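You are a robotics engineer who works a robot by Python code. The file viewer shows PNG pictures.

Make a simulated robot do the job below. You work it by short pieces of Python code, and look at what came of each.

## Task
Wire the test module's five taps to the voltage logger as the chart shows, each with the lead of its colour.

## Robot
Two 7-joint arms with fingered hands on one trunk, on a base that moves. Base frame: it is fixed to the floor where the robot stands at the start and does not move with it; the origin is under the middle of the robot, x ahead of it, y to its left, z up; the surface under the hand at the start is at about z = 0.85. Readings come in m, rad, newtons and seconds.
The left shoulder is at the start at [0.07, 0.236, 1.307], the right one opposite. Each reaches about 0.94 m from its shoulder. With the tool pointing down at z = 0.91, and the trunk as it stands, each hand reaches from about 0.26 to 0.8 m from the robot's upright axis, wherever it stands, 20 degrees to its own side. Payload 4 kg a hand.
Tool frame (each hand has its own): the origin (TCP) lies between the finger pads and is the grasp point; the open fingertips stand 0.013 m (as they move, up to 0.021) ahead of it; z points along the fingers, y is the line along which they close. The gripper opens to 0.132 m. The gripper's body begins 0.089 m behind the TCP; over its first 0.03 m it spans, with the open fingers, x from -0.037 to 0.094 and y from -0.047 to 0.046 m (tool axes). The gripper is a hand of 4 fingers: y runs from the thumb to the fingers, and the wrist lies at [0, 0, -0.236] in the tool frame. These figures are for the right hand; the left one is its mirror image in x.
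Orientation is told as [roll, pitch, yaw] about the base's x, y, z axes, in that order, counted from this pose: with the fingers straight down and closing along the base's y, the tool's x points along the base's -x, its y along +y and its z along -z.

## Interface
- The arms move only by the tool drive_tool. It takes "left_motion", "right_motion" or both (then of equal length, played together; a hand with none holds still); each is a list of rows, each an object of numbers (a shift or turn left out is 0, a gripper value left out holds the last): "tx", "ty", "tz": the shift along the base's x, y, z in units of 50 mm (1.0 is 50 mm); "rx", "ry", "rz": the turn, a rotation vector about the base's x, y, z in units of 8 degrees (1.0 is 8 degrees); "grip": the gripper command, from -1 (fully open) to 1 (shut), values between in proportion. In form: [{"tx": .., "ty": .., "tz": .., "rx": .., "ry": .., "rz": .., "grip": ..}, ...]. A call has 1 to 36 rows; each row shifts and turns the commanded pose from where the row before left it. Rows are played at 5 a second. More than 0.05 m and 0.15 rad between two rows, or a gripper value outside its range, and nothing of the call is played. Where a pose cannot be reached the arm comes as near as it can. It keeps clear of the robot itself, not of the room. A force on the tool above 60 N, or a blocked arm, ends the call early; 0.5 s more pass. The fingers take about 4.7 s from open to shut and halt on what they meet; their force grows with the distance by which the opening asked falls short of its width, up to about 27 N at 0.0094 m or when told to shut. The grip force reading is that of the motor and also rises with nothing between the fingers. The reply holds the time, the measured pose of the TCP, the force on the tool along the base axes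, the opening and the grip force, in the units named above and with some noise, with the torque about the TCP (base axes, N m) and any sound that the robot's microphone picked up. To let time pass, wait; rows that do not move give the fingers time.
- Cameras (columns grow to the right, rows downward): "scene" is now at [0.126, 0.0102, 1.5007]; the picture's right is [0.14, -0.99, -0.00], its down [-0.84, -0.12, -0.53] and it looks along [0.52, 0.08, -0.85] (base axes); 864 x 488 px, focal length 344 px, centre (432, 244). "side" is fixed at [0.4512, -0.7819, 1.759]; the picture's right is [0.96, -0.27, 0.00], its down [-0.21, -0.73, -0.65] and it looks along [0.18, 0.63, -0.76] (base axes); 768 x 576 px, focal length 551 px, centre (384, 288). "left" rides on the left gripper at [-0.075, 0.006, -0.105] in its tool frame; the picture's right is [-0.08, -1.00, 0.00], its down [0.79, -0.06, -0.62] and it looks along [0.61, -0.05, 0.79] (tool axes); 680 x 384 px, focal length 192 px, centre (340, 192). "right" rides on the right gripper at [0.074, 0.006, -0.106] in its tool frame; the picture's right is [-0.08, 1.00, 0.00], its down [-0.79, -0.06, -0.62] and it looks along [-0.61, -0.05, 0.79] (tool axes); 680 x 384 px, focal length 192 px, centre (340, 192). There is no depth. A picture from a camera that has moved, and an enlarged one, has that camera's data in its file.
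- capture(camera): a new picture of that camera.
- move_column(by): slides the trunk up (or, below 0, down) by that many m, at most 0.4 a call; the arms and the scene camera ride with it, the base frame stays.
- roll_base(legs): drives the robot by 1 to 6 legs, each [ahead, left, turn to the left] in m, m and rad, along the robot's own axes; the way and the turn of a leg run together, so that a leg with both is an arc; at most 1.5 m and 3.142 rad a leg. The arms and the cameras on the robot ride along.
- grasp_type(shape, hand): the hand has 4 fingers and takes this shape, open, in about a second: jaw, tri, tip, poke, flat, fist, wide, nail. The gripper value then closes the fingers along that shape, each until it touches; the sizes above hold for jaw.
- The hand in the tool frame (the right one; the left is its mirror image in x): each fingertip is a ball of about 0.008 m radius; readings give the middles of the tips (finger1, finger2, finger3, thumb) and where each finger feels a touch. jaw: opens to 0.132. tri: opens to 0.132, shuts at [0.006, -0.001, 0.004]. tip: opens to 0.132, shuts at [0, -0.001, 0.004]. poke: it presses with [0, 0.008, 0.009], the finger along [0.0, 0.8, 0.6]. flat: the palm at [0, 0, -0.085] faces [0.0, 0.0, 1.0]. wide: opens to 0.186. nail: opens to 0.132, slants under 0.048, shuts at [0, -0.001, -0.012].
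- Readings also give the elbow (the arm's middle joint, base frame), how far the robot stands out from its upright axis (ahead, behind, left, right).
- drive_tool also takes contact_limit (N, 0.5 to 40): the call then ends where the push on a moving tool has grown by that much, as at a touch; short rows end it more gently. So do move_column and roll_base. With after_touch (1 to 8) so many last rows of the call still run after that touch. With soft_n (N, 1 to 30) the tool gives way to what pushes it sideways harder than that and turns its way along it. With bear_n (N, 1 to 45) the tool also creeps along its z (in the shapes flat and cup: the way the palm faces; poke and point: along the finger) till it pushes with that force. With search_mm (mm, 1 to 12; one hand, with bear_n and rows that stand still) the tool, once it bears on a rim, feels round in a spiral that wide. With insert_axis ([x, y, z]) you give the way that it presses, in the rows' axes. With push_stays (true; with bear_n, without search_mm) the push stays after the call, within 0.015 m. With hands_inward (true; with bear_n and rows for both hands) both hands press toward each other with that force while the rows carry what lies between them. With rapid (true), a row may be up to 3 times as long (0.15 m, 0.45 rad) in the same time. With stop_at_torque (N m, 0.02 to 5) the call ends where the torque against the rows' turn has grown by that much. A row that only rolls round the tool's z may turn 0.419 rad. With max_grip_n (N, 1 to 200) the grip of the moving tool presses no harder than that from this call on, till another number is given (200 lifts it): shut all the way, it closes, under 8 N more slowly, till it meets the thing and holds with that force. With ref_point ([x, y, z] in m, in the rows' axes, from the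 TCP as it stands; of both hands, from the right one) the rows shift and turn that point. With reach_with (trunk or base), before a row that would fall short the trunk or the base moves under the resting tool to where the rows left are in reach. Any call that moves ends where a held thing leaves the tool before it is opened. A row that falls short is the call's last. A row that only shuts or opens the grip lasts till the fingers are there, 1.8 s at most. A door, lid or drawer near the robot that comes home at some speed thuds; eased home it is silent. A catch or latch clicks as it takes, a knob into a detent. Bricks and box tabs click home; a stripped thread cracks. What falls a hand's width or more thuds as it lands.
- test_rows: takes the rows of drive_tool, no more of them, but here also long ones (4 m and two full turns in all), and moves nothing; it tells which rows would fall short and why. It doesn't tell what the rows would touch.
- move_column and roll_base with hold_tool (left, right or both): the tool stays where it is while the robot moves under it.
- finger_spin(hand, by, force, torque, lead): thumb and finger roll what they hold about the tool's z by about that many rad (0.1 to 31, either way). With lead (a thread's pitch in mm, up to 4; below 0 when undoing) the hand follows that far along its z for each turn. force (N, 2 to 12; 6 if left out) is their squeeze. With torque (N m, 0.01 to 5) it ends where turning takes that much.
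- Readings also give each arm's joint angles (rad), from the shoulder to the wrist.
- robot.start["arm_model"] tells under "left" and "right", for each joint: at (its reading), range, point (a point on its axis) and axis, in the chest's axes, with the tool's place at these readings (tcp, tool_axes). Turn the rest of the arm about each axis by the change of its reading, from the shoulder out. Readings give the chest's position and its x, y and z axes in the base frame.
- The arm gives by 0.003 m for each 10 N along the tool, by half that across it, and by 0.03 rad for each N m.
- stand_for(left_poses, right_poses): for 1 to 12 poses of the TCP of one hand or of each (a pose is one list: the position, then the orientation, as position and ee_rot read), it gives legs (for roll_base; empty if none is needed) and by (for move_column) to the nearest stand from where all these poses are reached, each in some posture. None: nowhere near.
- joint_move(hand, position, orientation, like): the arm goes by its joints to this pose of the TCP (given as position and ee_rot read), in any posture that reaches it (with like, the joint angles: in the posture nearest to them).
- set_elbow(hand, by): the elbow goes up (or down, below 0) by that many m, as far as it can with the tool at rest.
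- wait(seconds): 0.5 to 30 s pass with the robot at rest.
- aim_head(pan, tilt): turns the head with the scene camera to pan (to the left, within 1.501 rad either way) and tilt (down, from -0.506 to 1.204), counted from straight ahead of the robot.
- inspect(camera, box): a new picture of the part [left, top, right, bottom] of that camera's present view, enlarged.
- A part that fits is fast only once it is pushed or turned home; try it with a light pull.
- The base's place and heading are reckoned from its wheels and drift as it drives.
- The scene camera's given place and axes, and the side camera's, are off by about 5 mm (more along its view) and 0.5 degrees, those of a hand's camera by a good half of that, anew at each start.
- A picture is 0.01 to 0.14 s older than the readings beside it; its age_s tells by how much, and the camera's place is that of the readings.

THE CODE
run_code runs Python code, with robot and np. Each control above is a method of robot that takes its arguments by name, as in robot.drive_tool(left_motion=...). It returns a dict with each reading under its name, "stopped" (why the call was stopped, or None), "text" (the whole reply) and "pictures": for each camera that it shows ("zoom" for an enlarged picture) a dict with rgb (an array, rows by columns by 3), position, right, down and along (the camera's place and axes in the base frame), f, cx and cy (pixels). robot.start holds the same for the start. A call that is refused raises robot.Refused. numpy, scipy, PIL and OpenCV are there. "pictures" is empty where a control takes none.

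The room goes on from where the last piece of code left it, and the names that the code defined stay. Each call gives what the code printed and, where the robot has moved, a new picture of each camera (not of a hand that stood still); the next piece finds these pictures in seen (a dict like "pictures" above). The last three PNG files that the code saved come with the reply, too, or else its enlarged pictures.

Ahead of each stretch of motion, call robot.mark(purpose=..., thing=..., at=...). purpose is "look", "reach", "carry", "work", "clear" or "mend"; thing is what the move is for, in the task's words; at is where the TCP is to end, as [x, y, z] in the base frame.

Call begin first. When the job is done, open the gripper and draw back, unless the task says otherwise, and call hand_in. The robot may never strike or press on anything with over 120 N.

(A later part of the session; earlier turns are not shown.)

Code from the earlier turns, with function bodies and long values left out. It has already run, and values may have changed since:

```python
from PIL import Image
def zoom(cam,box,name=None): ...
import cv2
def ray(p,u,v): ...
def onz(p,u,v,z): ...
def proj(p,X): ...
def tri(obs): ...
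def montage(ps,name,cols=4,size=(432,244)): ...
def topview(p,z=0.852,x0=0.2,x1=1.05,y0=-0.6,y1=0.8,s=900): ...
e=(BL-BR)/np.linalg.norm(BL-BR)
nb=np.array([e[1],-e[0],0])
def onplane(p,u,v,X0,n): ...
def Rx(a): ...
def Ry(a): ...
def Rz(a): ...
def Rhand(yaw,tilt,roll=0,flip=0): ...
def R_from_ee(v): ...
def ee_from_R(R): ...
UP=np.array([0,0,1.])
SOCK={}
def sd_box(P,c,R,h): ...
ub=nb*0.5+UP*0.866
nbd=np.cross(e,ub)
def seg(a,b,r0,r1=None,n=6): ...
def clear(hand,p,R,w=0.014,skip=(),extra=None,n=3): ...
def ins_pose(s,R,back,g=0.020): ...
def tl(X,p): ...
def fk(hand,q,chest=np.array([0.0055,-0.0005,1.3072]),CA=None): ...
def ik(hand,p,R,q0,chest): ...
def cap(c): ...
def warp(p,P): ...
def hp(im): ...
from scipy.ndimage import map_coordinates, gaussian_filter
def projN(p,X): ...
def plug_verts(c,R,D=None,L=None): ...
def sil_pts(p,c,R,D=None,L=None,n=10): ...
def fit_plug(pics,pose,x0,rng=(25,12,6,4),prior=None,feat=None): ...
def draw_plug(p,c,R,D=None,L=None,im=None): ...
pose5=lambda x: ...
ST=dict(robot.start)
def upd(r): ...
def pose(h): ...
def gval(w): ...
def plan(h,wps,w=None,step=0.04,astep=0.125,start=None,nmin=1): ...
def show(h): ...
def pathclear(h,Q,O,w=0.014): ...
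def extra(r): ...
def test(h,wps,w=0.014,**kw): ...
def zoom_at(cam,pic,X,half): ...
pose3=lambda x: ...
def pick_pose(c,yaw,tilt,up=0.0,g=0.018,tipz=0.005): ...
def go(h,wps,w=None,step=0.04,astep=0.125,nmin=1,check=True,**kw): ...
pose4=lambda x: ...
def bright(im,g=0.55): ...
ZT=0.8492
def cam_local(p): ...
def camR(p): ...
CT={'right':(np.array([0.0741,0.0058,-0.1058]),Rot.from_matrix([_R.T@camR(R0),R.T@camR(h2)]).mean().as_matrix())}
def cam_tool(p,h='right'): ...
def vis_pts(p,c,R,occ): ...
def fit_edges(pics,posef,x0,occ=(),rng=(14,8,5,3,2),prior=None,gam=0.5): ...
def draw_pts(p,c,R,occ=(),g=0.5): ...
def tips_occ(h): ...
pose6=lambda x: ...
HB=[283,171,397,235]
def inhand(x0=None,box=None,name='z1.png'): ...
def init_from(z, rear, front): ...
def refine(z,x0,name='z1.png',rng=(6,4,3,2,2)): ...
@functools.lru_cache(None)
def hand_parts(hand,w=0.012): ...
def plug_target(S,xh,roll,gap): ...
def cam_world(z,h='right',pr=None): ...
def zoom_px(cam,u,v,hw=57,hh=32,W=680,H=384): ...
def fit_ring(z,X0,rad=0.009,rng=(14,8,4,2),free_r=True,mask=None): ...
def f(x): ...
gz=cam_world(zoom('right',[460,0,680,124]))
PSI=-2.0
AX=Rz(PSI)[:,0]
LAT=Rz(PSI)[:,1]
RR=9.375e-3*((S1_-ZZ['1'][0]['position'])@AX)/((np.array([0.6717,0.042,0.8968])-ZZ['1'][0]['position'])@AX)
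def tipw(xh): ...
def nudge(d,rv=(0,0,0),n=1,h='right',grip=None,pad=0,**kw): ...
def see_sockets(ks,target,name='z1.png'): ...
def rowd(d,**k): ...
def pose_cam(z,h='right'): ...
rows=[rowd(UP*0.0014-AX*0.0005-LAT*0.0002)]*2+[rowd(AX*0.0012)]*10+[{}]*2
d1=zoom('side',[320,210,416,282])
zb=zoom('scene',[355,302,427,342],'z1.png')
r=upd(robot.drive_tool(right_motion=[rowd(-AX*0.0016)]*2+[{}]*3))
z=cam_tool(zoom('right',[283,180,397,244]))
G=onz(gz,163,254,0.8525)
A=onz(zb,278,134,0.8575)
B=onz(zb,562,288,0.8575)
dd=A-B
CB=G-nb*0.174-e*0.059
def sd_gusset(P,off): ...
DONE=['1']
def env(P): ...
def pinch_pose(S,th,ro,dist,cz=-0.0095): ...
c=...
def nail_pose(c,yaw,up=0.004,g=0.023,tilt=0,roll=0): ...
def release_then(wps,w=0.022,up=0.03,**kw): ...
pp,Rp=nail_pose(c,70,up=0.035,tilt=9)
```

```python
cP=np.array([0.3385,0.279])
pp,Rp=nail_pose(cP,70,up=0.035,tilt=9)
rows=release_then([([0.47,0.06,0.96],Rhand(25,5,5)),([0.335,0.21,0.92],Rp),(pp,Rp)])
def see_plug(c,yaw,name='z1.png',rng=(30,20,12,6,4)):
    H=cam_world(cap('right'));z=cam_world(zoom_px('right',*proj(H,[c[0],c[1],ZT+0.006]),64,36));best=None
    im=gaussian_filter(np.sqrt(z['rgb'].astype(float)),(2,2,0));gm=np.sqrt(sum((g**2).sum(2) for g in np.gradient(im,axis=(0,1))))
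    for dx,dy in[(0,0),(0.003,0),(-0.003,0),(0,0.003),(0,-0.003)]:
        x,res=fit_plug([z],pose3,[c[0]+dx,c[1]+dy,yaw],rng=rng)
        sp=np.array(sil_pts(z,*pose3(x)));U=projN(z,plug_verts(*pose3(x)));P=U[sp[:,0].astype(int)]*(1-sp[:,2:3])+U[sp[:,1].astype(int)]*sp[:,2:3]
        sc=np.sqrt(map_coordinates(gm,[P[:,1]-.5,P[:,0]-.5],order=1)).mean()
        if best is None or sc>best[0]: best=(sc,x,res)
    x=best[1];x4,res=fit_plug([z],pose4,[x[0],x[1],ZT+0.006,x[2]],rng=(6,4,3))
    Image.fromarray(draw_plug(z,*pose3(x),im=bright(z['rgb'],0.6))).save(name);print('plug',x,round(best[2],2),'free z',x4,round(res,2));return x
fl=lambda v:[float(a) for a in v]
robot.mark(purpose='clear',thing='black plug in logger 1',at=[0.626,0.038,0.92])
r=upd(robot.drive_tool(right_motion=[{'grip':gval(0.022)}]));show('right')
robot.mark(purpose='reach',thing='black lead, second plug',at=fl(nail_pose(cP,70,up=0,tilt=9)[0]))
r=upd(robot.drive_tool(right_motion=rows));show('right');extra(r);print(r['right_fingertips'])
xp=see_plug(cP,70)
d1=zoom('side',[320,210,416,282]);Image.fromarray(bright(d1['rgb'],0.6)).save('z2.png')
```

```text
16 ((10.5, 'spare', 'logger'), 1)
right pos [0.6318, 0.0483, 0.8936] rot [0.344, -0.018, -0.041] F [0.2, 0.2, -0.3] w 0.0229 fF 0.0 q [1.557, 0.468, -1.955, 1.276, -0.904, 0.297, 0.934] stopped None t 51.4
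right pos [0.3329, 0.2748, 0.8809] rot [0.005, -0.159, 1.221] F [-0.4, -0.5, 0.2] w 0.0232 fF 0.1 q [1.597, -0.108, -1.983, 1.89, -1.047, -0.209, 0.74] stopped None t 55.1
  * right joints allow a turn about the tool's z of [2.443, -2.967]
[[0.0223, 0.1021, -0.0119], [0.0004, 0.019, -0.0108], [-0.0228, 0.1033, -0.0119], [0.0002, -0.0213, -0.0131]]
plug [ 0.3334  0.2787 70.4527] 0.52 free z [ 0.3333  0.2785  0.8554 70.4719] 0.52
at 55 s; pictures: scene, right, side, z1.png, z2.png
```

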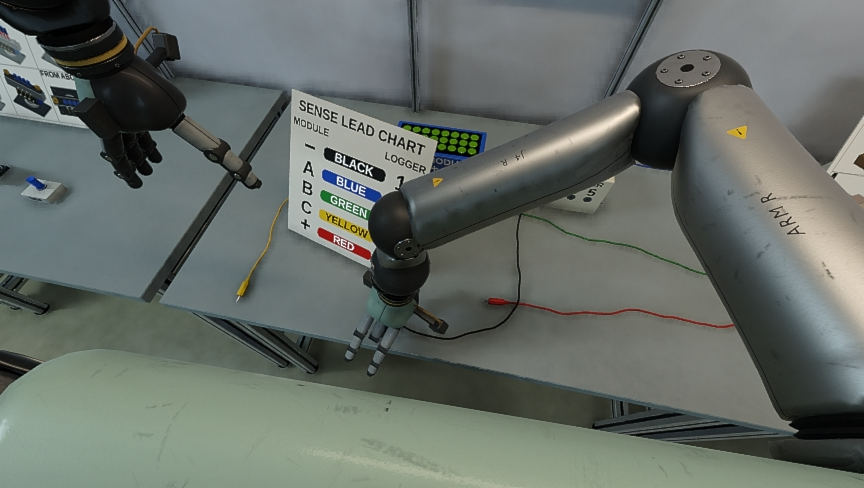

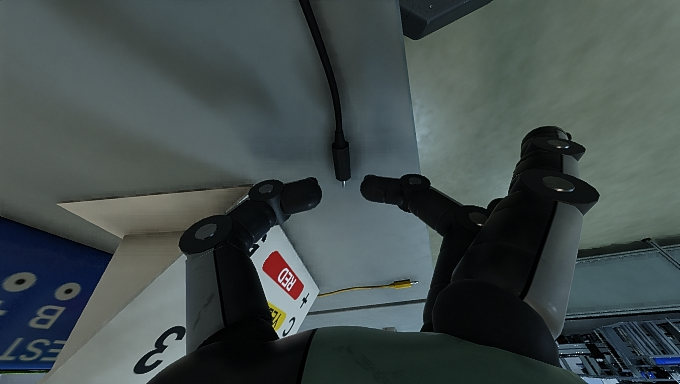

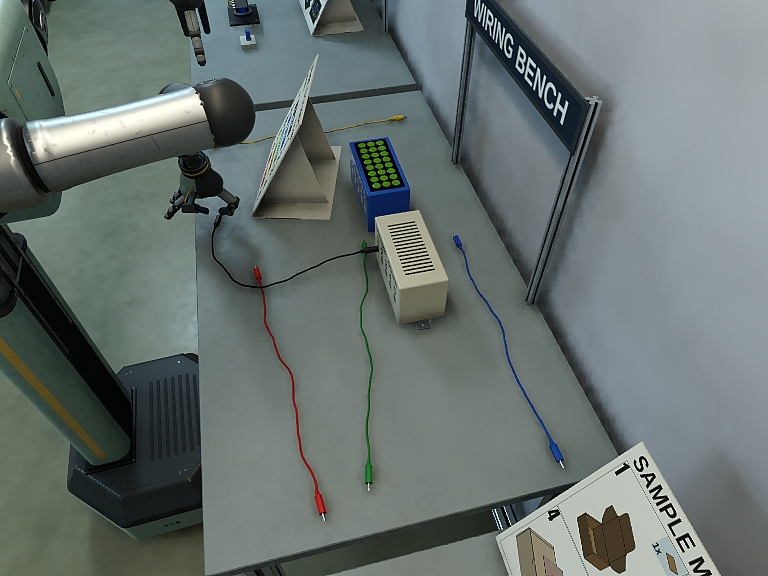

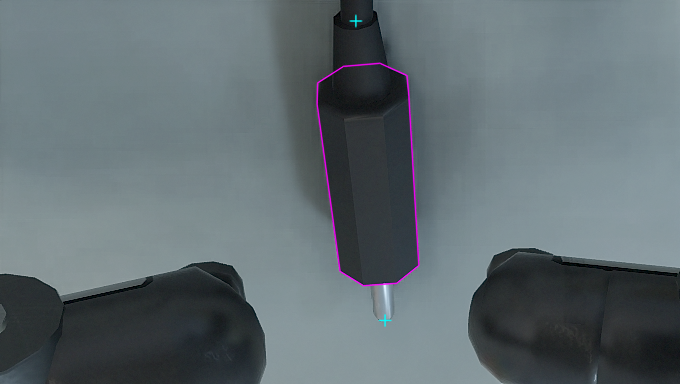

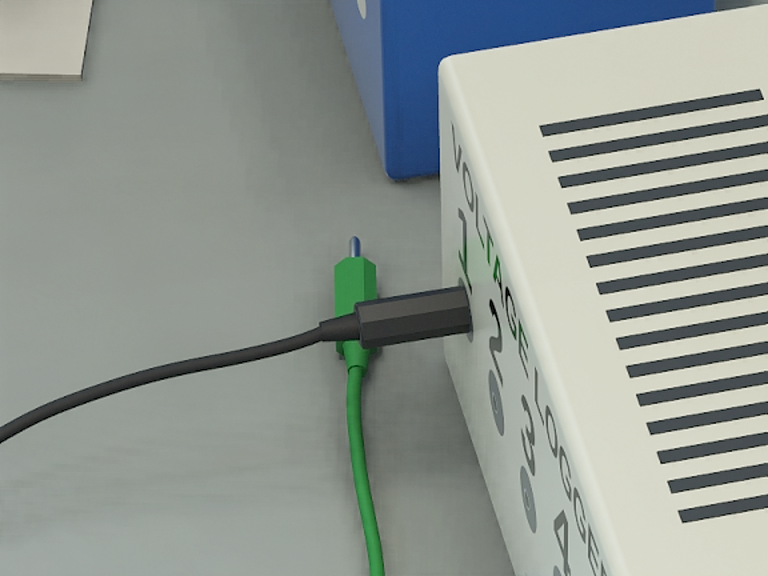

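```python
def pick(xp,tilt=0,roll=0,g=0.024,lift=4):
    pp,Rp=nail_pose(xp,xp[2],up=0.003,tilt=tilt,g=g,roll=roll)
    r=go('right',[(pp+[0,0,0.012],Rp),(pp,Rp)],step=0.012)
    r=upd(robot.drive_tool(right_motion=[{}]*5,bear_n=3));show('right');print(r.get('right_touch'))
    if r['right_contact_force'][2]<1.2 and not r.get('right_touch'):
        r=upd(robot.drive_tool(right_motion=[{}]*3,bear_n=3));show('right');print(r.get('right_touch'))
    r=upd(robot.drive_tool(right_motion=[{'grip':1.0}]+[{}]*3,bear_n=3,max_grip_n=5));show('right');print(r.get('right_touch'),r['right_fingertips'])
    return r
def lift(n=4):
    r=upd(robot.drive_tool(right_motion=[{'tz':0.16}]*n));show('right');print(r.get('right_touch'),r['right_fingertips']);return r
def score_edges(z,x):
    im=gaussian_filter(np.sqrt(z['rgb'].astype(float)),(1.5,1.5,0));c,R=pose6(x);P,T=vis_pts(z,c,R,tips_occ('right'))
    U=projN(z,P@R.T+c);t=projN(z,(P+T*1e-3)@R.T+c)-U;t/=np.linalg.norm(t,axis=1)[:,None];N=np.stack([t[:,1],-t[:,0]],1)
    s=lambda Q:np.stack([map_coordinates(im[...,k],[Q[:,1]-.5,Q[:,0]-.5],order=1,mode='nearest') for k in range(3)],-1)
    return np.sqrt(np.linalg.norm(s(U+N)-s(U-N),axis=1)).mean()
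def inhand(tilt=0,name='z2.png',cx=(-0.012,-0.0105,-0.009,-0.0075,-0.006,-0.0045)):
    z=cam_tool(zoom('right',HB));c=[]
    for x_ in cx:
        xs=np.array([x_,-0.0013,-0.009-x_*np.sin(np.radians(tilt)),0,tilt,0])
        y,_,_=fit_edges([z],lambda y:pose6(np.r_[y[:2],xs[2],y[2],xs[4:]]),[xs[0],xs[1],xs[3]],tips_occ('right'),rng=(12,8))
        x,res,n=fit_edges([z],pose6,np.r_[y[:2],xs[2],y[2],xs[4:]],tips_occ('right'),rng=(8,5,3,2));c.append((score_edges(z,x),x))
    c.sort(key=lambda a:-a[0]);print([round(a[0],3) for a in c])
    return refine(z,c[0][1],name,rng=(3,2,2))
r=pick(xp,tilt=9,g=0.0235)
robot.mark(purpose='carry',thing='black lead to module tap -',at=[0.64,0.328,0.894])
r=lift()
XH=inhand(9)
```

```text
* right joints allow a turn about the tool's z of [2.443, -2.443]
right pos [0.3297, 0.2734, 0.849] rot [-0.002, -0.16, 1.232] F [-0.2, 0.5, -0.1] w 0.0232 fF 0.0 q [1.538, -0.122, -2.039, 1.85, -1.009, -0.267, 0.696] stopped None t 56.4
  err mm [-0.3  0.5 -0.3] deg [ 0.12 -0.16  0.12]
right pos [0.3303, 0.2738, 0.8477] rot [-0.002, -0.162, 1.232] F [-0.1, -0.8, 4.3] w 0.0231 fF 0.0 q [1.532, -0.124, -2.042, 1.843, -1.005, -0.267, 0.691] stopped None t 57.8
[None, [0.0049, 0.0122, -0.0038], None, [0.0058, -0.0139, -0.0039]]
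right pos [0.3302, 0.274, 0.8468] rot [-0.002, -0.162, 1.232] F [0.6, 0.6, 3.9] w 0.009 fF 5.2 q [1.532, -0.122, -2.042, 1.845, -1.005, -0.269, 0.691] stopped None t 60.2
[None, [0.0003, 0.0062, -0.011], None, [0.0028, -0.0079, -0.0088]] [[0.0234, 0.0829, 0.0004], [-0.0001, 0.0102, -0.0103], [-0.023, 0.0833, 0.0008], [-0.0002, -0.0155, -0.013]]
right pos [0.3314, 0.2748, 0.8791] rot [-0.002, -0.162, 1.232] F [-0.5, -0.2, -0.8] w 0.0082 fF 5.0 q [1.585, -0.11, -1.979, 1.894, -1.058, -0.229, 0.735] stopped None t 61.5
[None, [0.0006, 0.0051, -0.0113], None, [0.0006, -0.0076, -0.0112]] [[0.0234, 0.0829, 0.0004], [-0.0001, 0.0102, -0.0103], [-0.023, 0.0833, 0.0008], [0.0003, -0.0158, -0.0122]]
[np.float64(1.373), np.float64(1.365), np.float64(1.365), np.float64(1.091), np.float64(0.728), np.float64(0.727)]
inhand c mm [-7.4 -0.9 -7.6] yaw,pitch,roll [0.7 9.9 4.8] res 0.26 121 tip [-36.   -0.6  -2.6]
at 61 s; pictures: scene, right, side, z2.png
```

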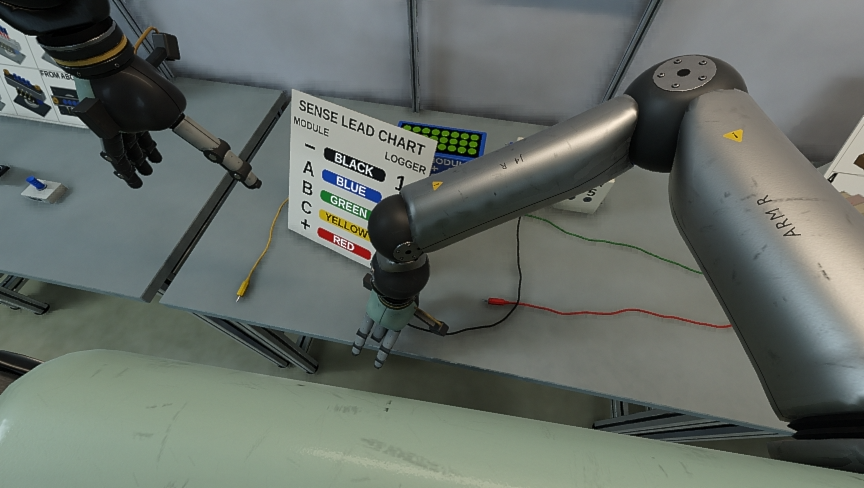

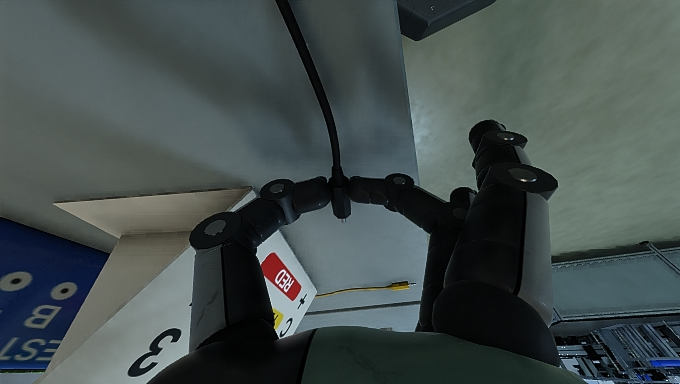

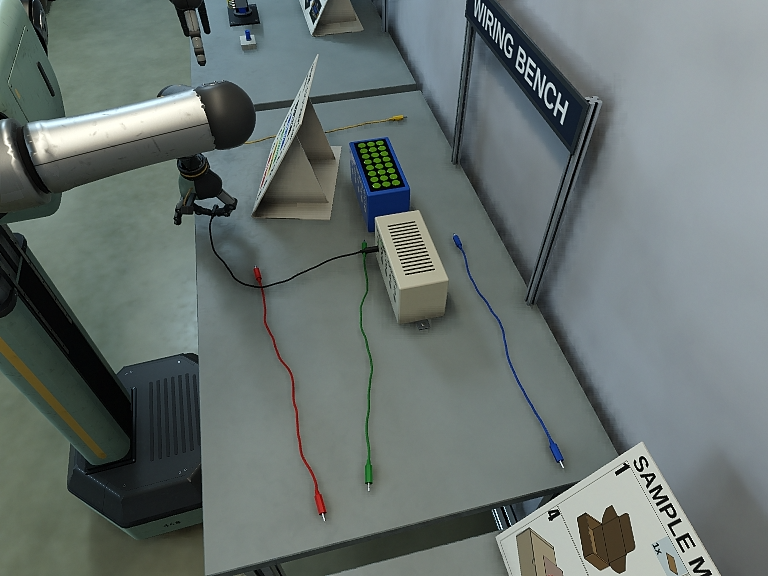

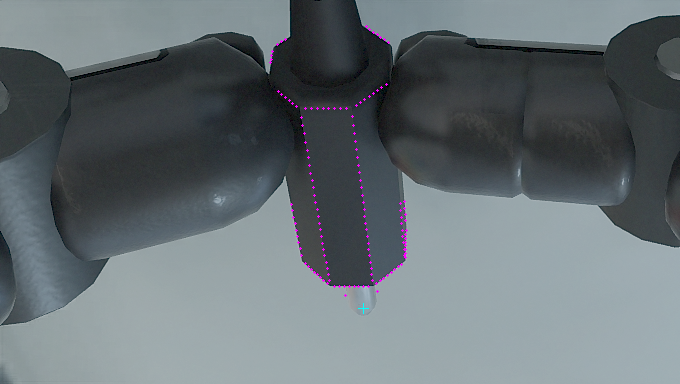

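```python
pt,Rt=plug_target(SOCK['-'],XH,41,0.004)
for dy in np.arange(0,0.17,0.02): print(round(dy,2),clear('right',pt-LAT*dy,Rt,0.012))
pm=pt-LAT*0.07-AX*0.002+UP*0.004
wp=[([0.35,0.15,0.94],Rhand(52,10,8)),([0.50,0.085,0.96],Rhand(10,10,33)),([0.615,0.17,0.94],Rt),(pm,Rt)]
rows,Q,O=plan('right',wp,step=0.03);print([clear('right',q,o,0.012)[0] for q,o in zip(Q,O)])
assert pathclear('right',Q,O,0.012)[0][0]>7
r=go('right',wp,step=0.03);print(r['right_fingertips'])
z=cam_tool(zoom('right',HB));XH=refine(z,XH,'z2.png',rng=(10,6,4,2,2))
d1=zoom('side',[270,130,410,235]);Image.fromarray(bright(d1['rgb'],0.6)).save('z3.png')
```

```text
0.0 [(9.5, 'box', 'module'), (9.5, 'cam', 'gusset'), (12.6, 'cam', 'board')]
0.02 [(9.5, 'box', 'module'), (9.7, 'spare', 'module'), (16.6, 'box', 'cells')]
0.04 [(7.4, 'spare', 'module'), (9.5, 'box', 'module'), (16.6, 'box', 'cells')]
0.06 [(7.4, 'spare', 'module'), (9.5, 'box', 'module'), (16.6, 'box', 'cells')]
0.08 [(7.4, 'spare', 'module'), (9.5, 'box', 'module'), (16.6, 'box', 'cells')]
0.1 [(7.4, 'spare', 'module'), (9.5, 'box', 'module'), (18.8, 'box', 'cells')]
0.12 [(7.4, 'spare', 'module'), (17.5, 'box', 'module'), (21.3, 'thumb', 'table')]
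0.14 [(7.4, 'spare', 'module'), (21.3, 'thumb', 'table'), (21.4, 'spare', 'cells')]
0.16 [(7.4, 'spare', 'module'), (13.5, 'box', 'logger'), (20.3, 'body', 'logger')]
[(19.0, 'spare', 'table'), (26.6, 'spare', 'table'), (41.6, 'spare', 'table'), (59.2, 'spare', 'table'), (74.5, 'spare', 'table'), (86.7, 'spare', 'table'), (91.7, 'thumb', 'table'), (93.7, 'thumb', 'table'), (95.2, 'thumb', 'table'), (96.1, 'thumb', 'table'), (92.7, 'spare', 'board'), (79.6, 'spare', 'board'), (70.5, 'spare', 'board'), (65.9, 'spare', 'board'), (60.9, 'spare', 'board'), (44.9, 'spare', 'board'), (42.8, 'spare', 'board'), (48.2, 'thumb', 'plug1'), (39.2, 'spare', 'module'), (26.9, 'spare', 'module'), (14.7, 'spare', 'module'), (9.7, 'spare', 'module'), (9.4, 'spare', 'module')]
  * right_touch [None, [-0.0005, 0.0051, -0.0112], None, [0.0002, -0.0071, -0.0102]]
  * right joints allow a turn about the tool's z of [2.967, -4.712]
right pos [0.6348, 0.2596, 0.8957] rot [0.72, -0.118, -0.157] F [-0.9, 0.1, -0.5] w 0.0081 fF 4.8 q [1.358, 0.298, -1.801, 1.288, -0.532, 0.094, 1.103] stopped None t 66.5
  err mm [ 0.6  0.8 -2. ] deg [-0.21  0.26  0.09]
[[0.0234, 0.0829, 0.0004], [-0.0001, 0.0102, -0.0103], [-0.0236, 0.0829, 0.0018], [0.0004, -0.0138, -0.0129]]
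inhand c mm [-7.5 -0.8 -7.6] yaw,pitch,roll [ 0.7 10.3  2.4] res 0.26 84 tip [-36.1  -0.5  -2.4]
at 66 s; pictures: scene, right, side, z2.png, z3.png
```

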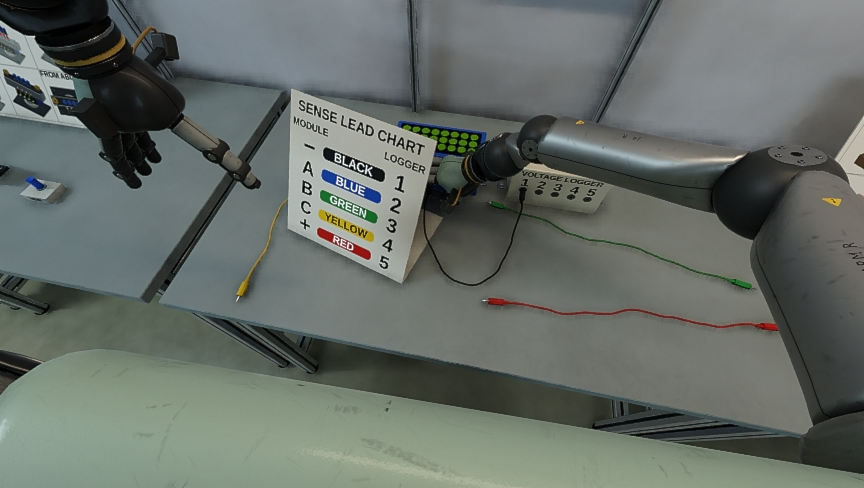

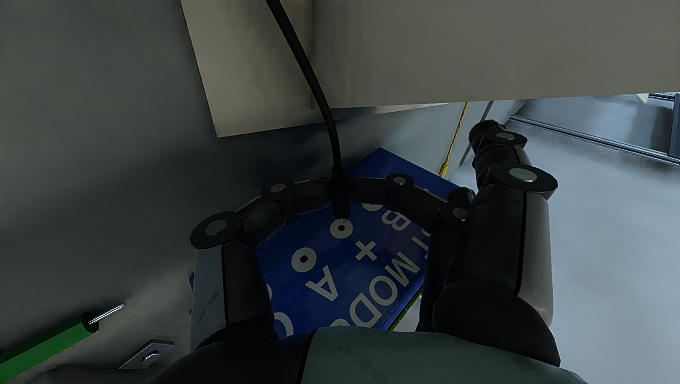

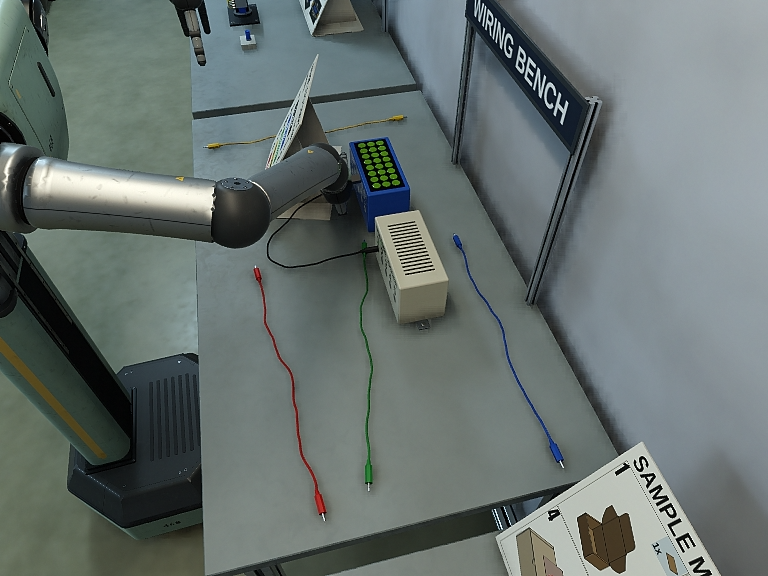

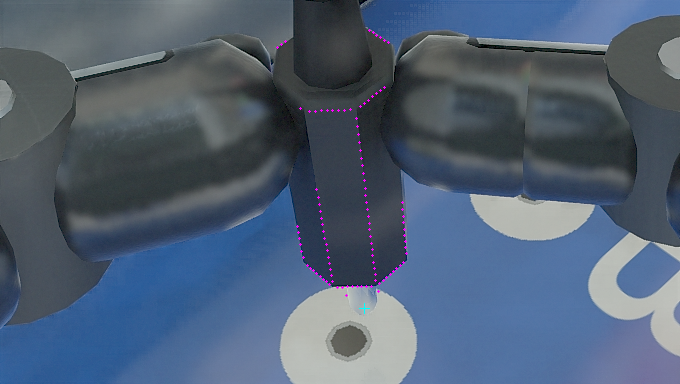

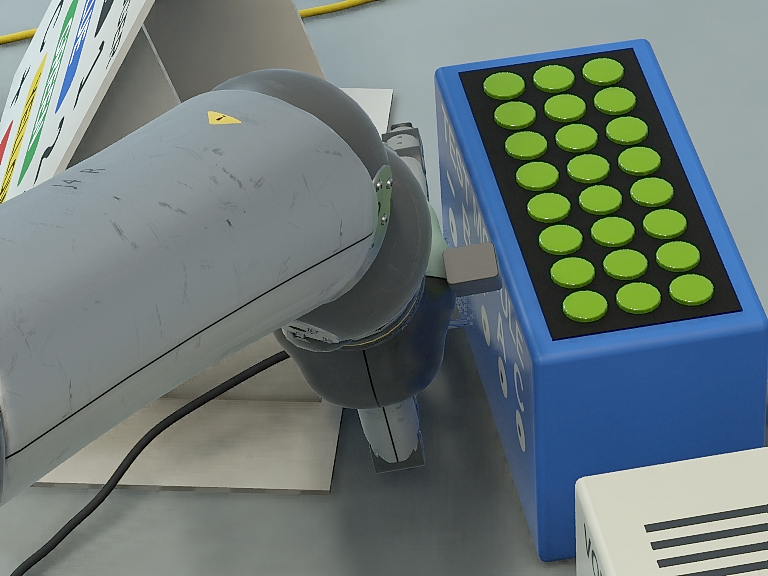

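```python
S,d=see_sockets('+A','-')
H=cam_world(cap('right'));print(onz(H,311,109,0.8525),G,onplane(H,680,91,G,e))
print('tcp by camera data',pose_cam(cap('right'))[0],pose('right')[0])
q=ST['right_joint angles'];P_,R_,pts=fk('right',q,np.array(ST['chest position']),np.array(ST['chest axes']).T);print(P_,np.array(pts))
pt,Rt=plug_target(S,XH,41,0.003)
q2,err=ik('right',pt,Rt,np.array(q),np.array(ST['chest position']));pts=fk('right',q2,np.array(ST['chest position']))[2]
sg=np.array(seg(pts[3],pts[4],0.055,0.045,10));print(q2,clear('right',pt,Rt,0.012,extra={'fore':(sg[:,:3],sg[:,3])},n=40,skip=('finger','thumb','spare'))[:9],min(env(sg[:,:3])['board']-sg[:,3]))
```

```text
+ by ring size [2.1 0.7 0.3] on plane [0.  0.1 1.4] 0.24
   A by ring size [2.  0.7 0.4] on plane [0.  0.6 1.4] 0.24
shift [2.1 0.7 0.4] res 0.09 | socket-tip: gap 7.3 left 69.75 up -1.48 | plug yaw 0.3 pitch-up -0.6
[0.6046 0.2751 0.8525] [0.6025 0.2752 0.8525] [0.5693 0.2864 0.9812]
tcp by camera data [0.6328 0.2599 0.8967] [0.6348 0.2596 0.8957]
[0.6302 0.2598 0.8986] [[ 0.0701 -0.0056  1.3089]
 [ 0.0707 -0.0789  1.309 ]
 [ 0.1684 -0.1087  1.288 ]
 [ 0.4032 -0.149   1.2301]
 [ 0.5629  0.0627  1.1343]
 [ 0.5843  0.1091  1.0747]
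 [ 0.595   0.1442  1.0337]]
[ 1.339   0.08   -1.8016  1.0628 -0.5347  0.1165  1.1225] [(7.8, 'cam', 'gusset'), (8.6, 'box', 'module'), (14.4, 'cam', 'board'), (14.8, 'box', 'cells'), (15.7, 'body', 'gusset'), (17.3, 'body', 'module'), (25.8, 'wrist', 'board'), (31.3, 'body', 'cells'), (43.2, 'wrist', 'gusset')] 0.04897918728752769
at 66 s; pictures: z1.png
```

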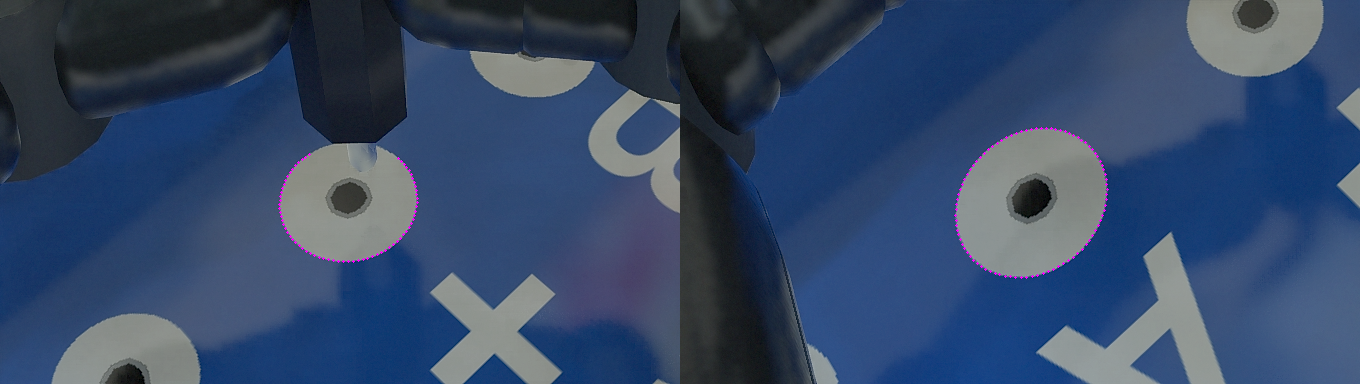

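```python
def upd(r):
    ST.update({k:v for k,v in r.items() if k!='pictures'})
    p,R=pose_cam(cap('right'));ST['right_position']=[round(float(v),4) for v in p];ST['right_ee_rot']=[round(float(v),4) for v in ee_from_R(R)];return r
dv=d-AX*0.003
rows=[rowd(dv@LAT*LAT*0.1+(dv-dv@LAT*LAT)/3)]*3+[rowd(dv@LAT*LAT*0.1)]*7
r=upd(robot.drive_tool(right_motion=rows,contact_limit=3.5));show('right');extra(r)
z=cam_tool(zoom('right',HB));XH=refine(z,XH,'z2.png',rng=(20,14,10,6,4,2,2))
S,d=see_sockets('-B','-')
d1=zoom('side',[270,120,410,225]);Image.fromarray(bright(d1['rgb'],0.6)).save('z3.png')
```

```text
right pos [0.6407, 0.3273, 0.8953] rot [0.7193, -0.1219, -0.1551] F [0.7, -0.2, -0.4] w 0.0079 fF 4.8 q [1.335, 0.11, -1.777, 1.105, -0.557, 0.096, 1.115] stopped None t 69.9
  * right_touch [None, [0.0003, 0.0055, -0.0115], None, [0.0012, -0.0068, -0.0112]]
  * right joints allow a turn about the tool's z of [3.142, -4.712]
inhand c mm [ -4.2  -0.7 -10. ] yaw,pitch,roll [-3.2 12.9  8.2] res 0.65 109 tip [-32.4  -2.2  -3.5]
   - by ring size [12.8  3.3 -7.3] on plane [-0.  -1.1 -0.5] 0.68
   B by ring size [1.9 0.9 1.4] on plane [0.  0.8 2.3] 0.23
shift [ 7.9  1.4 -3.1] res 8.35 | socket-tip: gap 13.5 left 4.26 up -3.91 | plug yaw -0.7 pitch-up -4.8
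at 70 s; pictures: scene, right, side, z2.png, z1.png, z3.png
```

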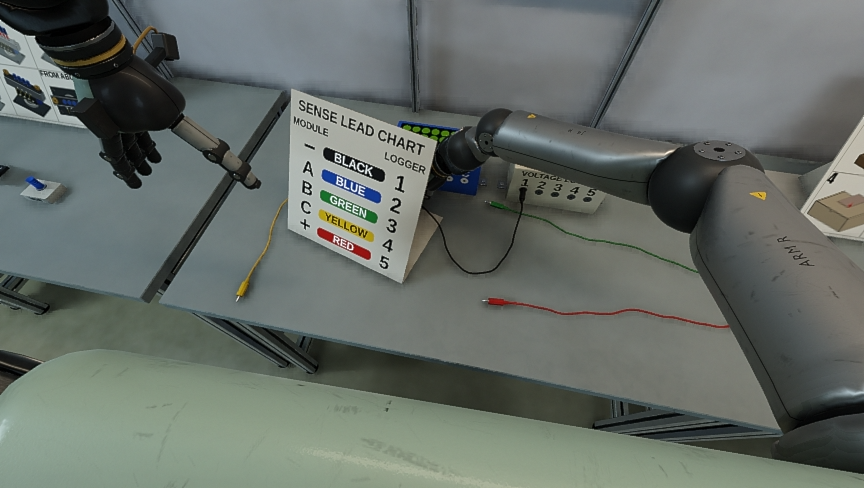

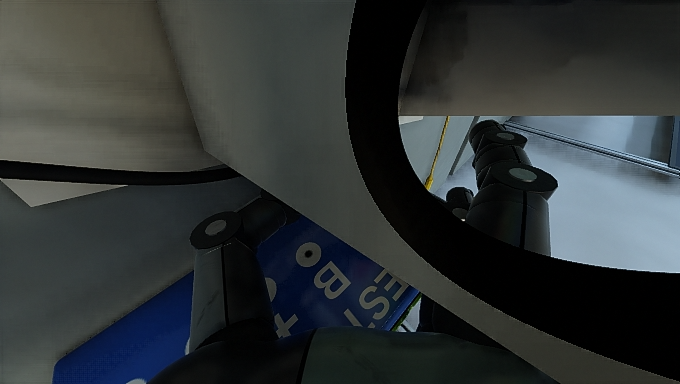

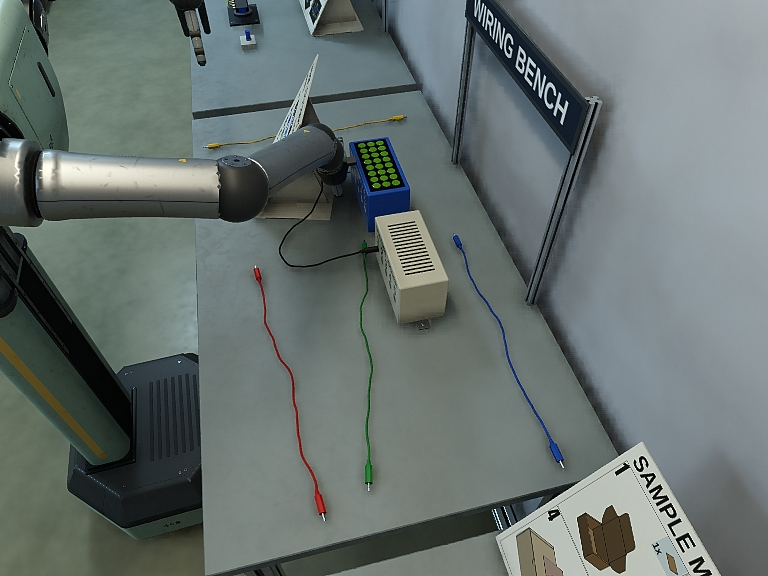

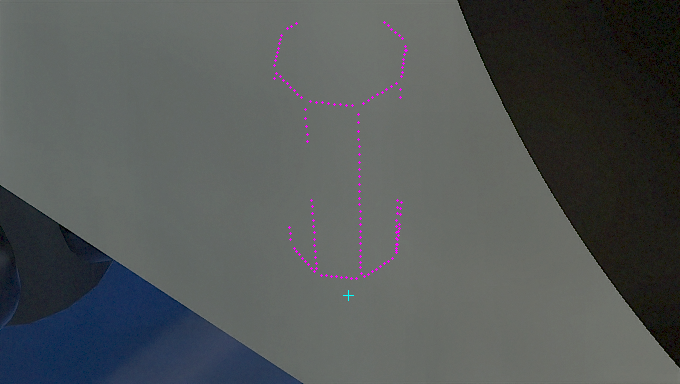

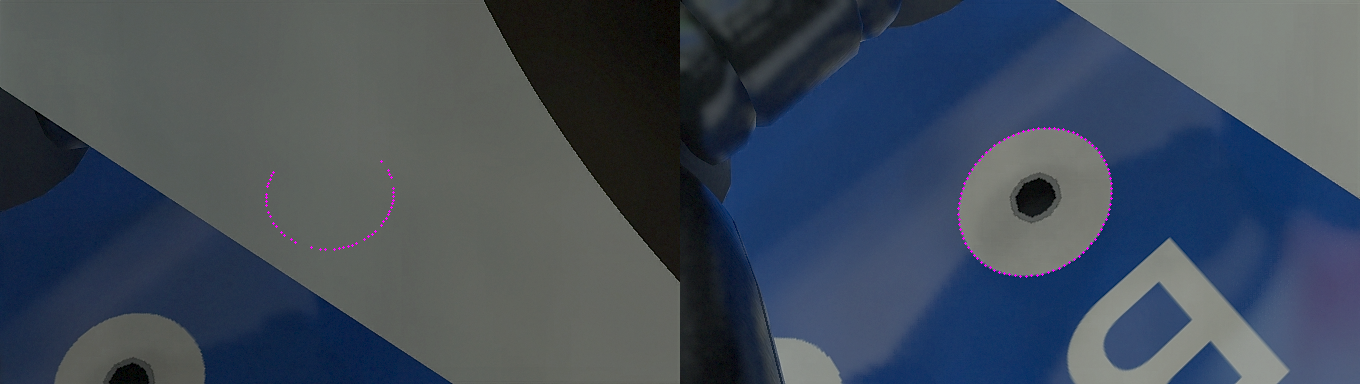

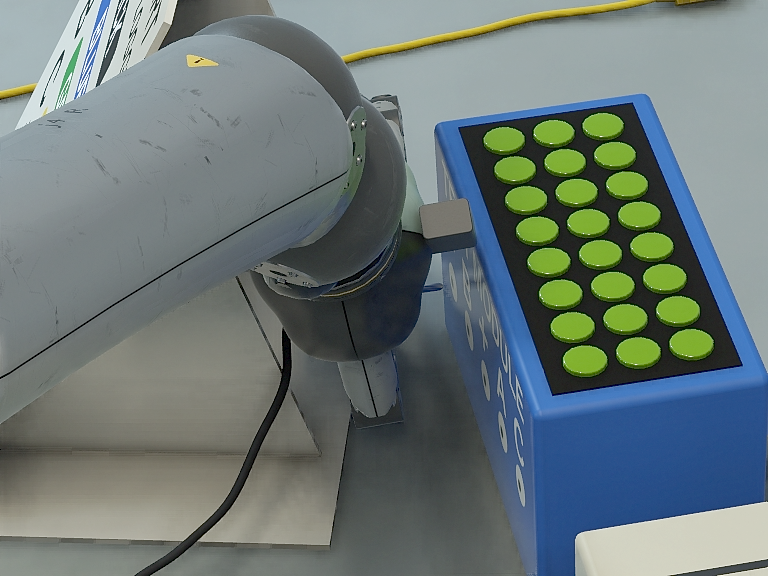

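```python
XH=np.array([-0.0075,-0.0008,-0.0076,0.7,10.2,3])
H=cam_world(cap('right'));print(H['position'],(H['position']-G)@e,(H['position']-G)@nb)
print([proj(H,G+(UP-nb*0.285)*h).round() for h in(0,0.03,0.06,0.09,0.12)])
print(onz(H,205,150,0.8525),onz(H,31,207,0.8525))
Image.fromarray(cv2.resize(bright(H['rgb'],0.5),None,fx=2,fy=2)).save('z1.png')
Dn=cap('side');u,v=proj(Dn,SOCK['-']);d1=zoom('side',[int(u)-32,int(v)-22,int(u)+32,int(v)+26]);Image.fromarray(bright(d1['rgb'],0.6)).save('z3.png')
```

```text
[0.5509 0.2764 0.9665] -0.015230702305956372 -0.049294752674548
[array([205., 145.]), array([220., 154.]), array([245., 168.]), array([299., 200.]), array([513., 324.])]
[0.6046 0.2737 0.8525] [0.5959 0.2136 0.8525]
at 70 s; pictures: z1.png, z3.png
```

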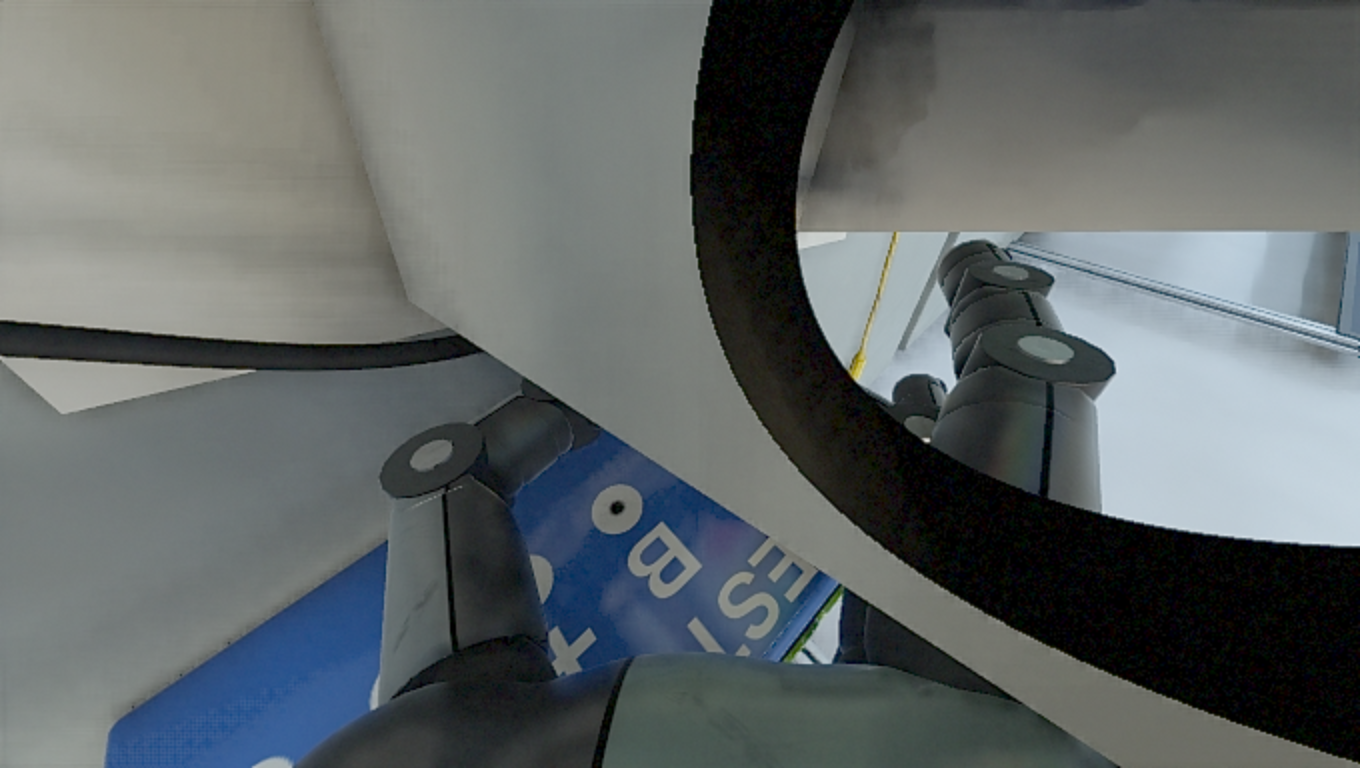

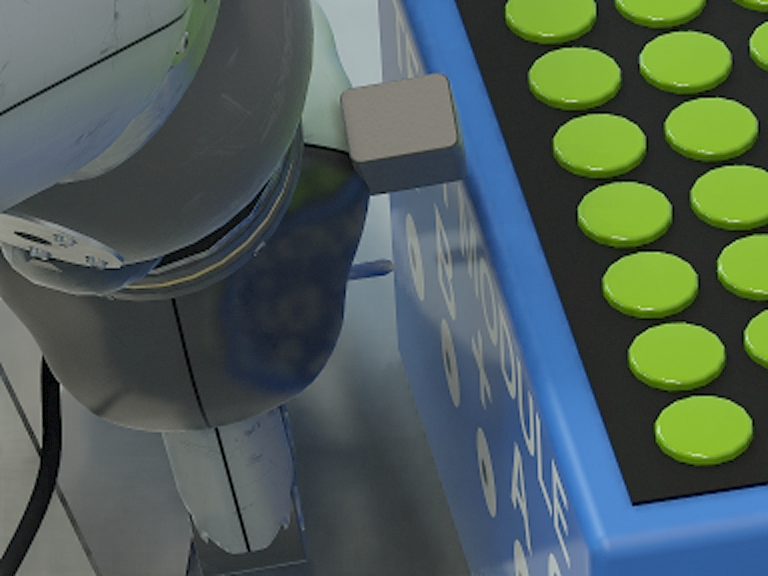

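```python
def sock_by_ring(k):
    H=cam_world(cap('right'));z=cam_world(zoom_px('right',*proj(H,SOCK[k])));X,rr,res,out=fit_ring(z,SOCK[k],RR,rng=(30,16,8,4,2));o=z['position'];return o+(X-o)*RR/rr
SB=sock_by_ring('B');Sm=SB+LAT*0.036;t,a=tipw(XH);d=Sm-t
print(SB-SOCK['B'],'gap %.1f left %.2f up %.2f'%(d@AX*1e3,d@LAT*1e3,d[2]*1e3),a)
print('pred tip rel socket px',proj(d1,t)-proj(d1,Sm),'pin dir',proj(d1,t)-proj(d1,t-a*0.009),'seen',np.array([392,267])-[415,257],'dir',np.array([392,267])-[350,272.5])
p,R=pose('right');print('px per mm: AX',proj(d1,t+AX*1e-3)-proj(d1,t),'tool y',proj(d1,t+R[:,1]*1e-3)-proj(d1,t),'tool z',proj(d1,t+R[:,2]*1e-3)-proj(d1,t))
Image.fromarray(cv2.resize(bright(d1['rgb'],0.7)[200:320,320:480],None,fx=6,fy=6,interpolation=cv2.INTER_CUBIC)).save('z1.png')
```

```text
[0.0018 0.0009 0.0014] gap 3.6 left 2.01 up -0.26 [ 0.9996 -0.029  -0.0047]
pred tip rel socket px [-14.9997   7.3357] pin dir [42.2416 -6.4084] seen [-23  10] dir [42.  -5.5]
px per mm: AX [ 4.6927 -0.7126] tool y [-0.8227 -4.7307] tool z [0.347  0.9232]
at 70 s; pictures: z1.png
```

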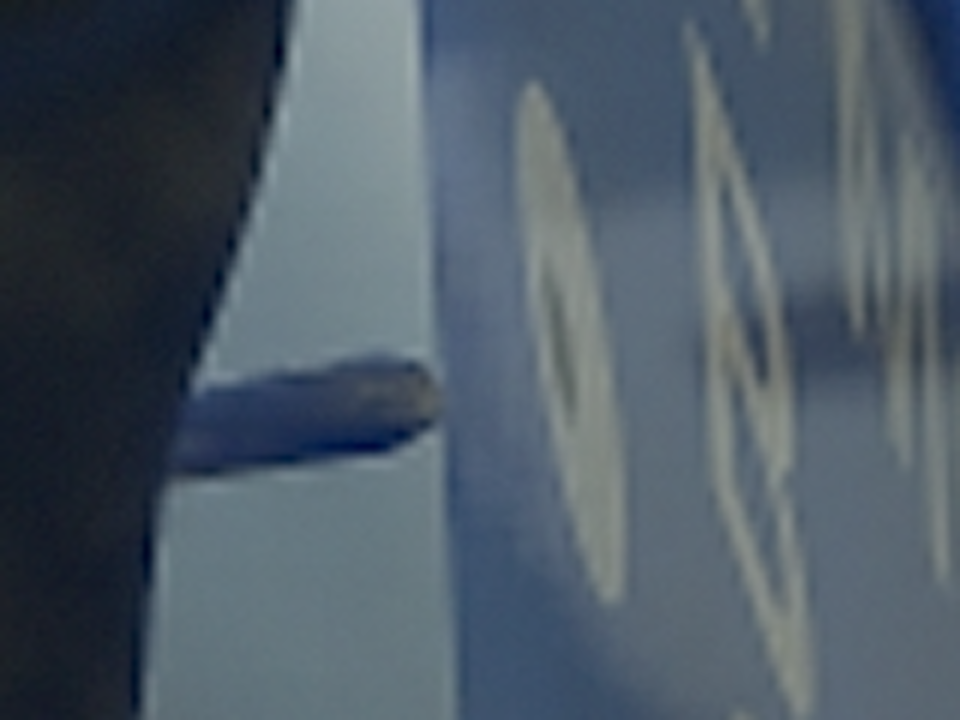

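```python
robot.mark(purpose='work',thing='black lead into module tap -',at=[0.651,0.329,0.895])
rows=[rowd(AX*0.001+LAT*0.001-UP*0.0002)]*2+[rowd(AX*0.00125)]*9+[{}]*2
r=upd(robot.drive_tool(right_motion=rows,contact_limit=6,max_grip_n=8));show('right');extra(r);print(r['right_torque'],r['right_fingertips'])
SB=sock_by_ring('B');Sm=SB+LAT*0.036;t,a=tipw(XH);d=Sm-t
print(SB-SOCK['B'],'gap %.1f left %.2f up %.2f'%(d@AX*1e3,d@LAT*1e3,d[2]*1e3),a)
d1=zoom('side',[int(u)-32,int(v)-22,int(u)+32,int(v)+26]);Image.fromarray(bright(d1['rgb'],0.6)).save('z3.png')
```

```text
right pos [0.6444, 0.33, 0.8942] rot [0.7204, -0.1194, -0.1546] F [-1.8, -0.3, 0.8] w 0.0079 fF 7.8 q [1.332, 0.091, -1.775, 1.065, -0.56, 0.113, 1.105] stopped stopped in row 9 (right hand): the force on the tool changed by as much as was asked; the commanded pose now lies on the row's line, as far along as the tool got t 72.4
  * right_touch [None, [0.0007, 0.0039, -0.0104], None, [-0.0007, -0.0071, -0.0113]]
  * right joints allow a turn about the tool's z of [3.142, -4.712]
  * stopped in row 9 (right hand) the force on the tool changed by as much as was asked; the commanded pose now lies on the row's line, as far along as the tool got
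[0.02, -0.03, -0.01] [[0.0226, 0.0779, 0.0029], [-0.0001, 0.0102, -0.0103], [-0.0231, 0.0779, 0.0035], [0.0004, -0.0138, -0.0129]]
[0.0007 0.0007 0.0015] gap -1.2 left -1.09 up 1.01 [ 0.9996 -0.0284 -0.007 ]
at 72 s; pictures: scene, right, side, z3.png
```

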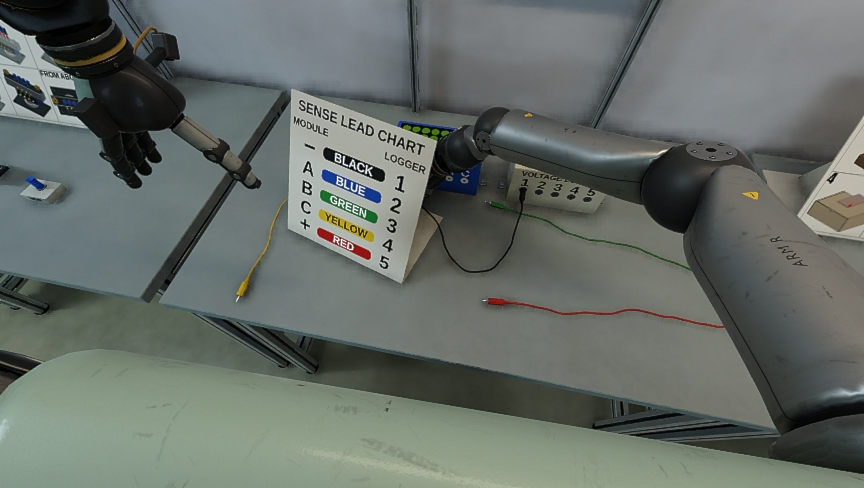

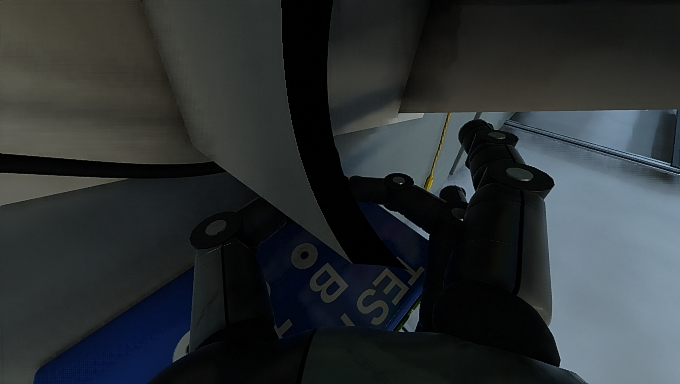

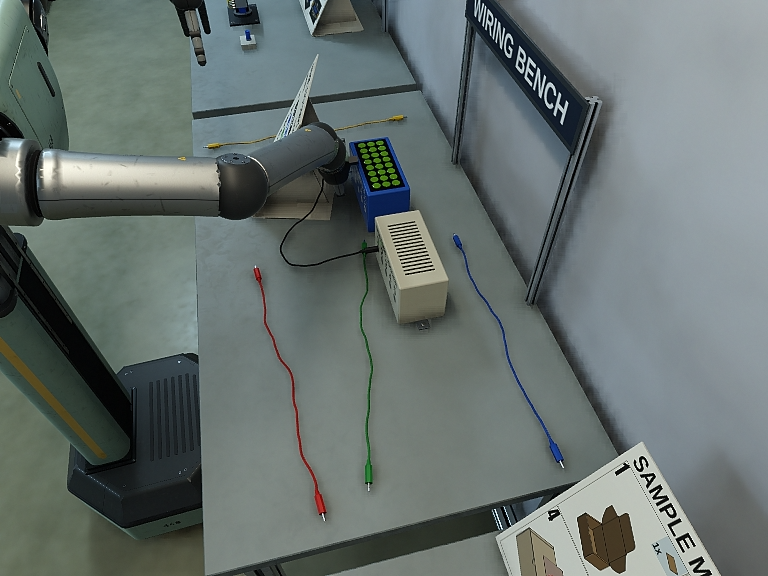

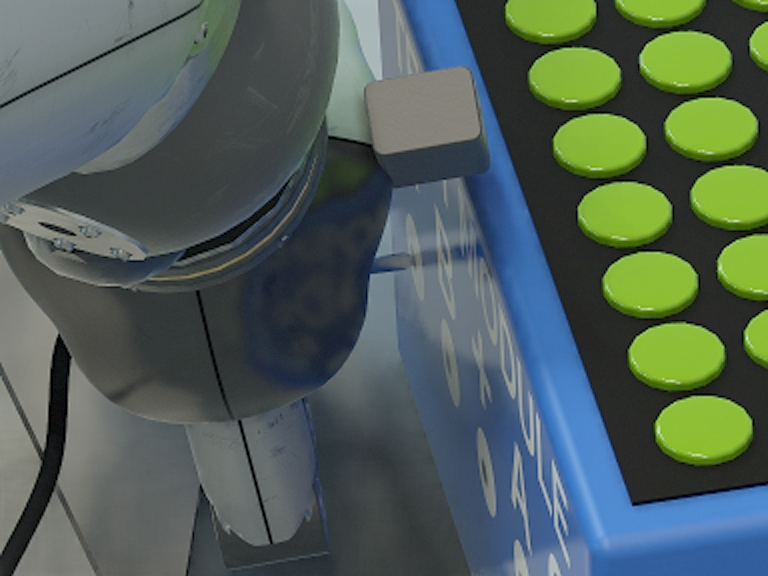

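```python
z=cam_world(zoom('right',[283,165,411,237]));im=bright(z['rgb'],0.45)
for X,col in[(Sm,(255,0,255)),(t,(0,255,255))]:
    q=proj(z,X);cv2.drawMarker(im,(int(q[0]),int(q[1])),col,0,12)
Image.fromarray(im).save('z2.png')
Image.fromarray(cv2.resize(bright(d1['rgb'],0.7)[200:320,320:480],None,fx=6,fy=6,interpolation=cv2.INTER_CUBIC)).save('z1.png')
G2=G+np.array([0.002,-0.0005,0])
for ro in(41,43,45,47,49):
    pt,Rt=plug_target(Sm,XH,ro,0.002);cpos=pt+Rt@CT['right'][0];dd=Sm-cpos;X=cpos+dd*((G2-cpos)@e)/(dd@e)
    print(ro,'sight margin mm',round(((X-G2)@nb+0.285*(X-G2)[2])*1e3,1),clear('right',pt-[0.001,0.0007,0.0012],Rt,0.012))
```

```text
41 sight margin mm -5.3 [(9.0, 'cam', 'gusset'), (9.1, 'box', 'module'), (11.2, 'spare', 'module')]
43 sight margin mm -3.3 [(6.9, 'box', 'module'), (11.1, 'spare', 'module'), (11.5, 'cam', 'gusset')]
45 sight margin mm -1.5 [(4.7, 'box', 'module'), (11.3, 'spare', 'module'), (13.5, 'box', 'cells')]
47 sight margin mm 0.2 [(2.7, 'box', 'module'), (11.0, 'spare', 'module'), (12.8, 'box', 'cells')]
49 sight margin mm 1.7 [(0.9, 'box', 'module'), (10.8, 'spare', 'module'), (12.3, 'box', 'cells')]
at 72 s; pictures: z2.png, z1.png
```

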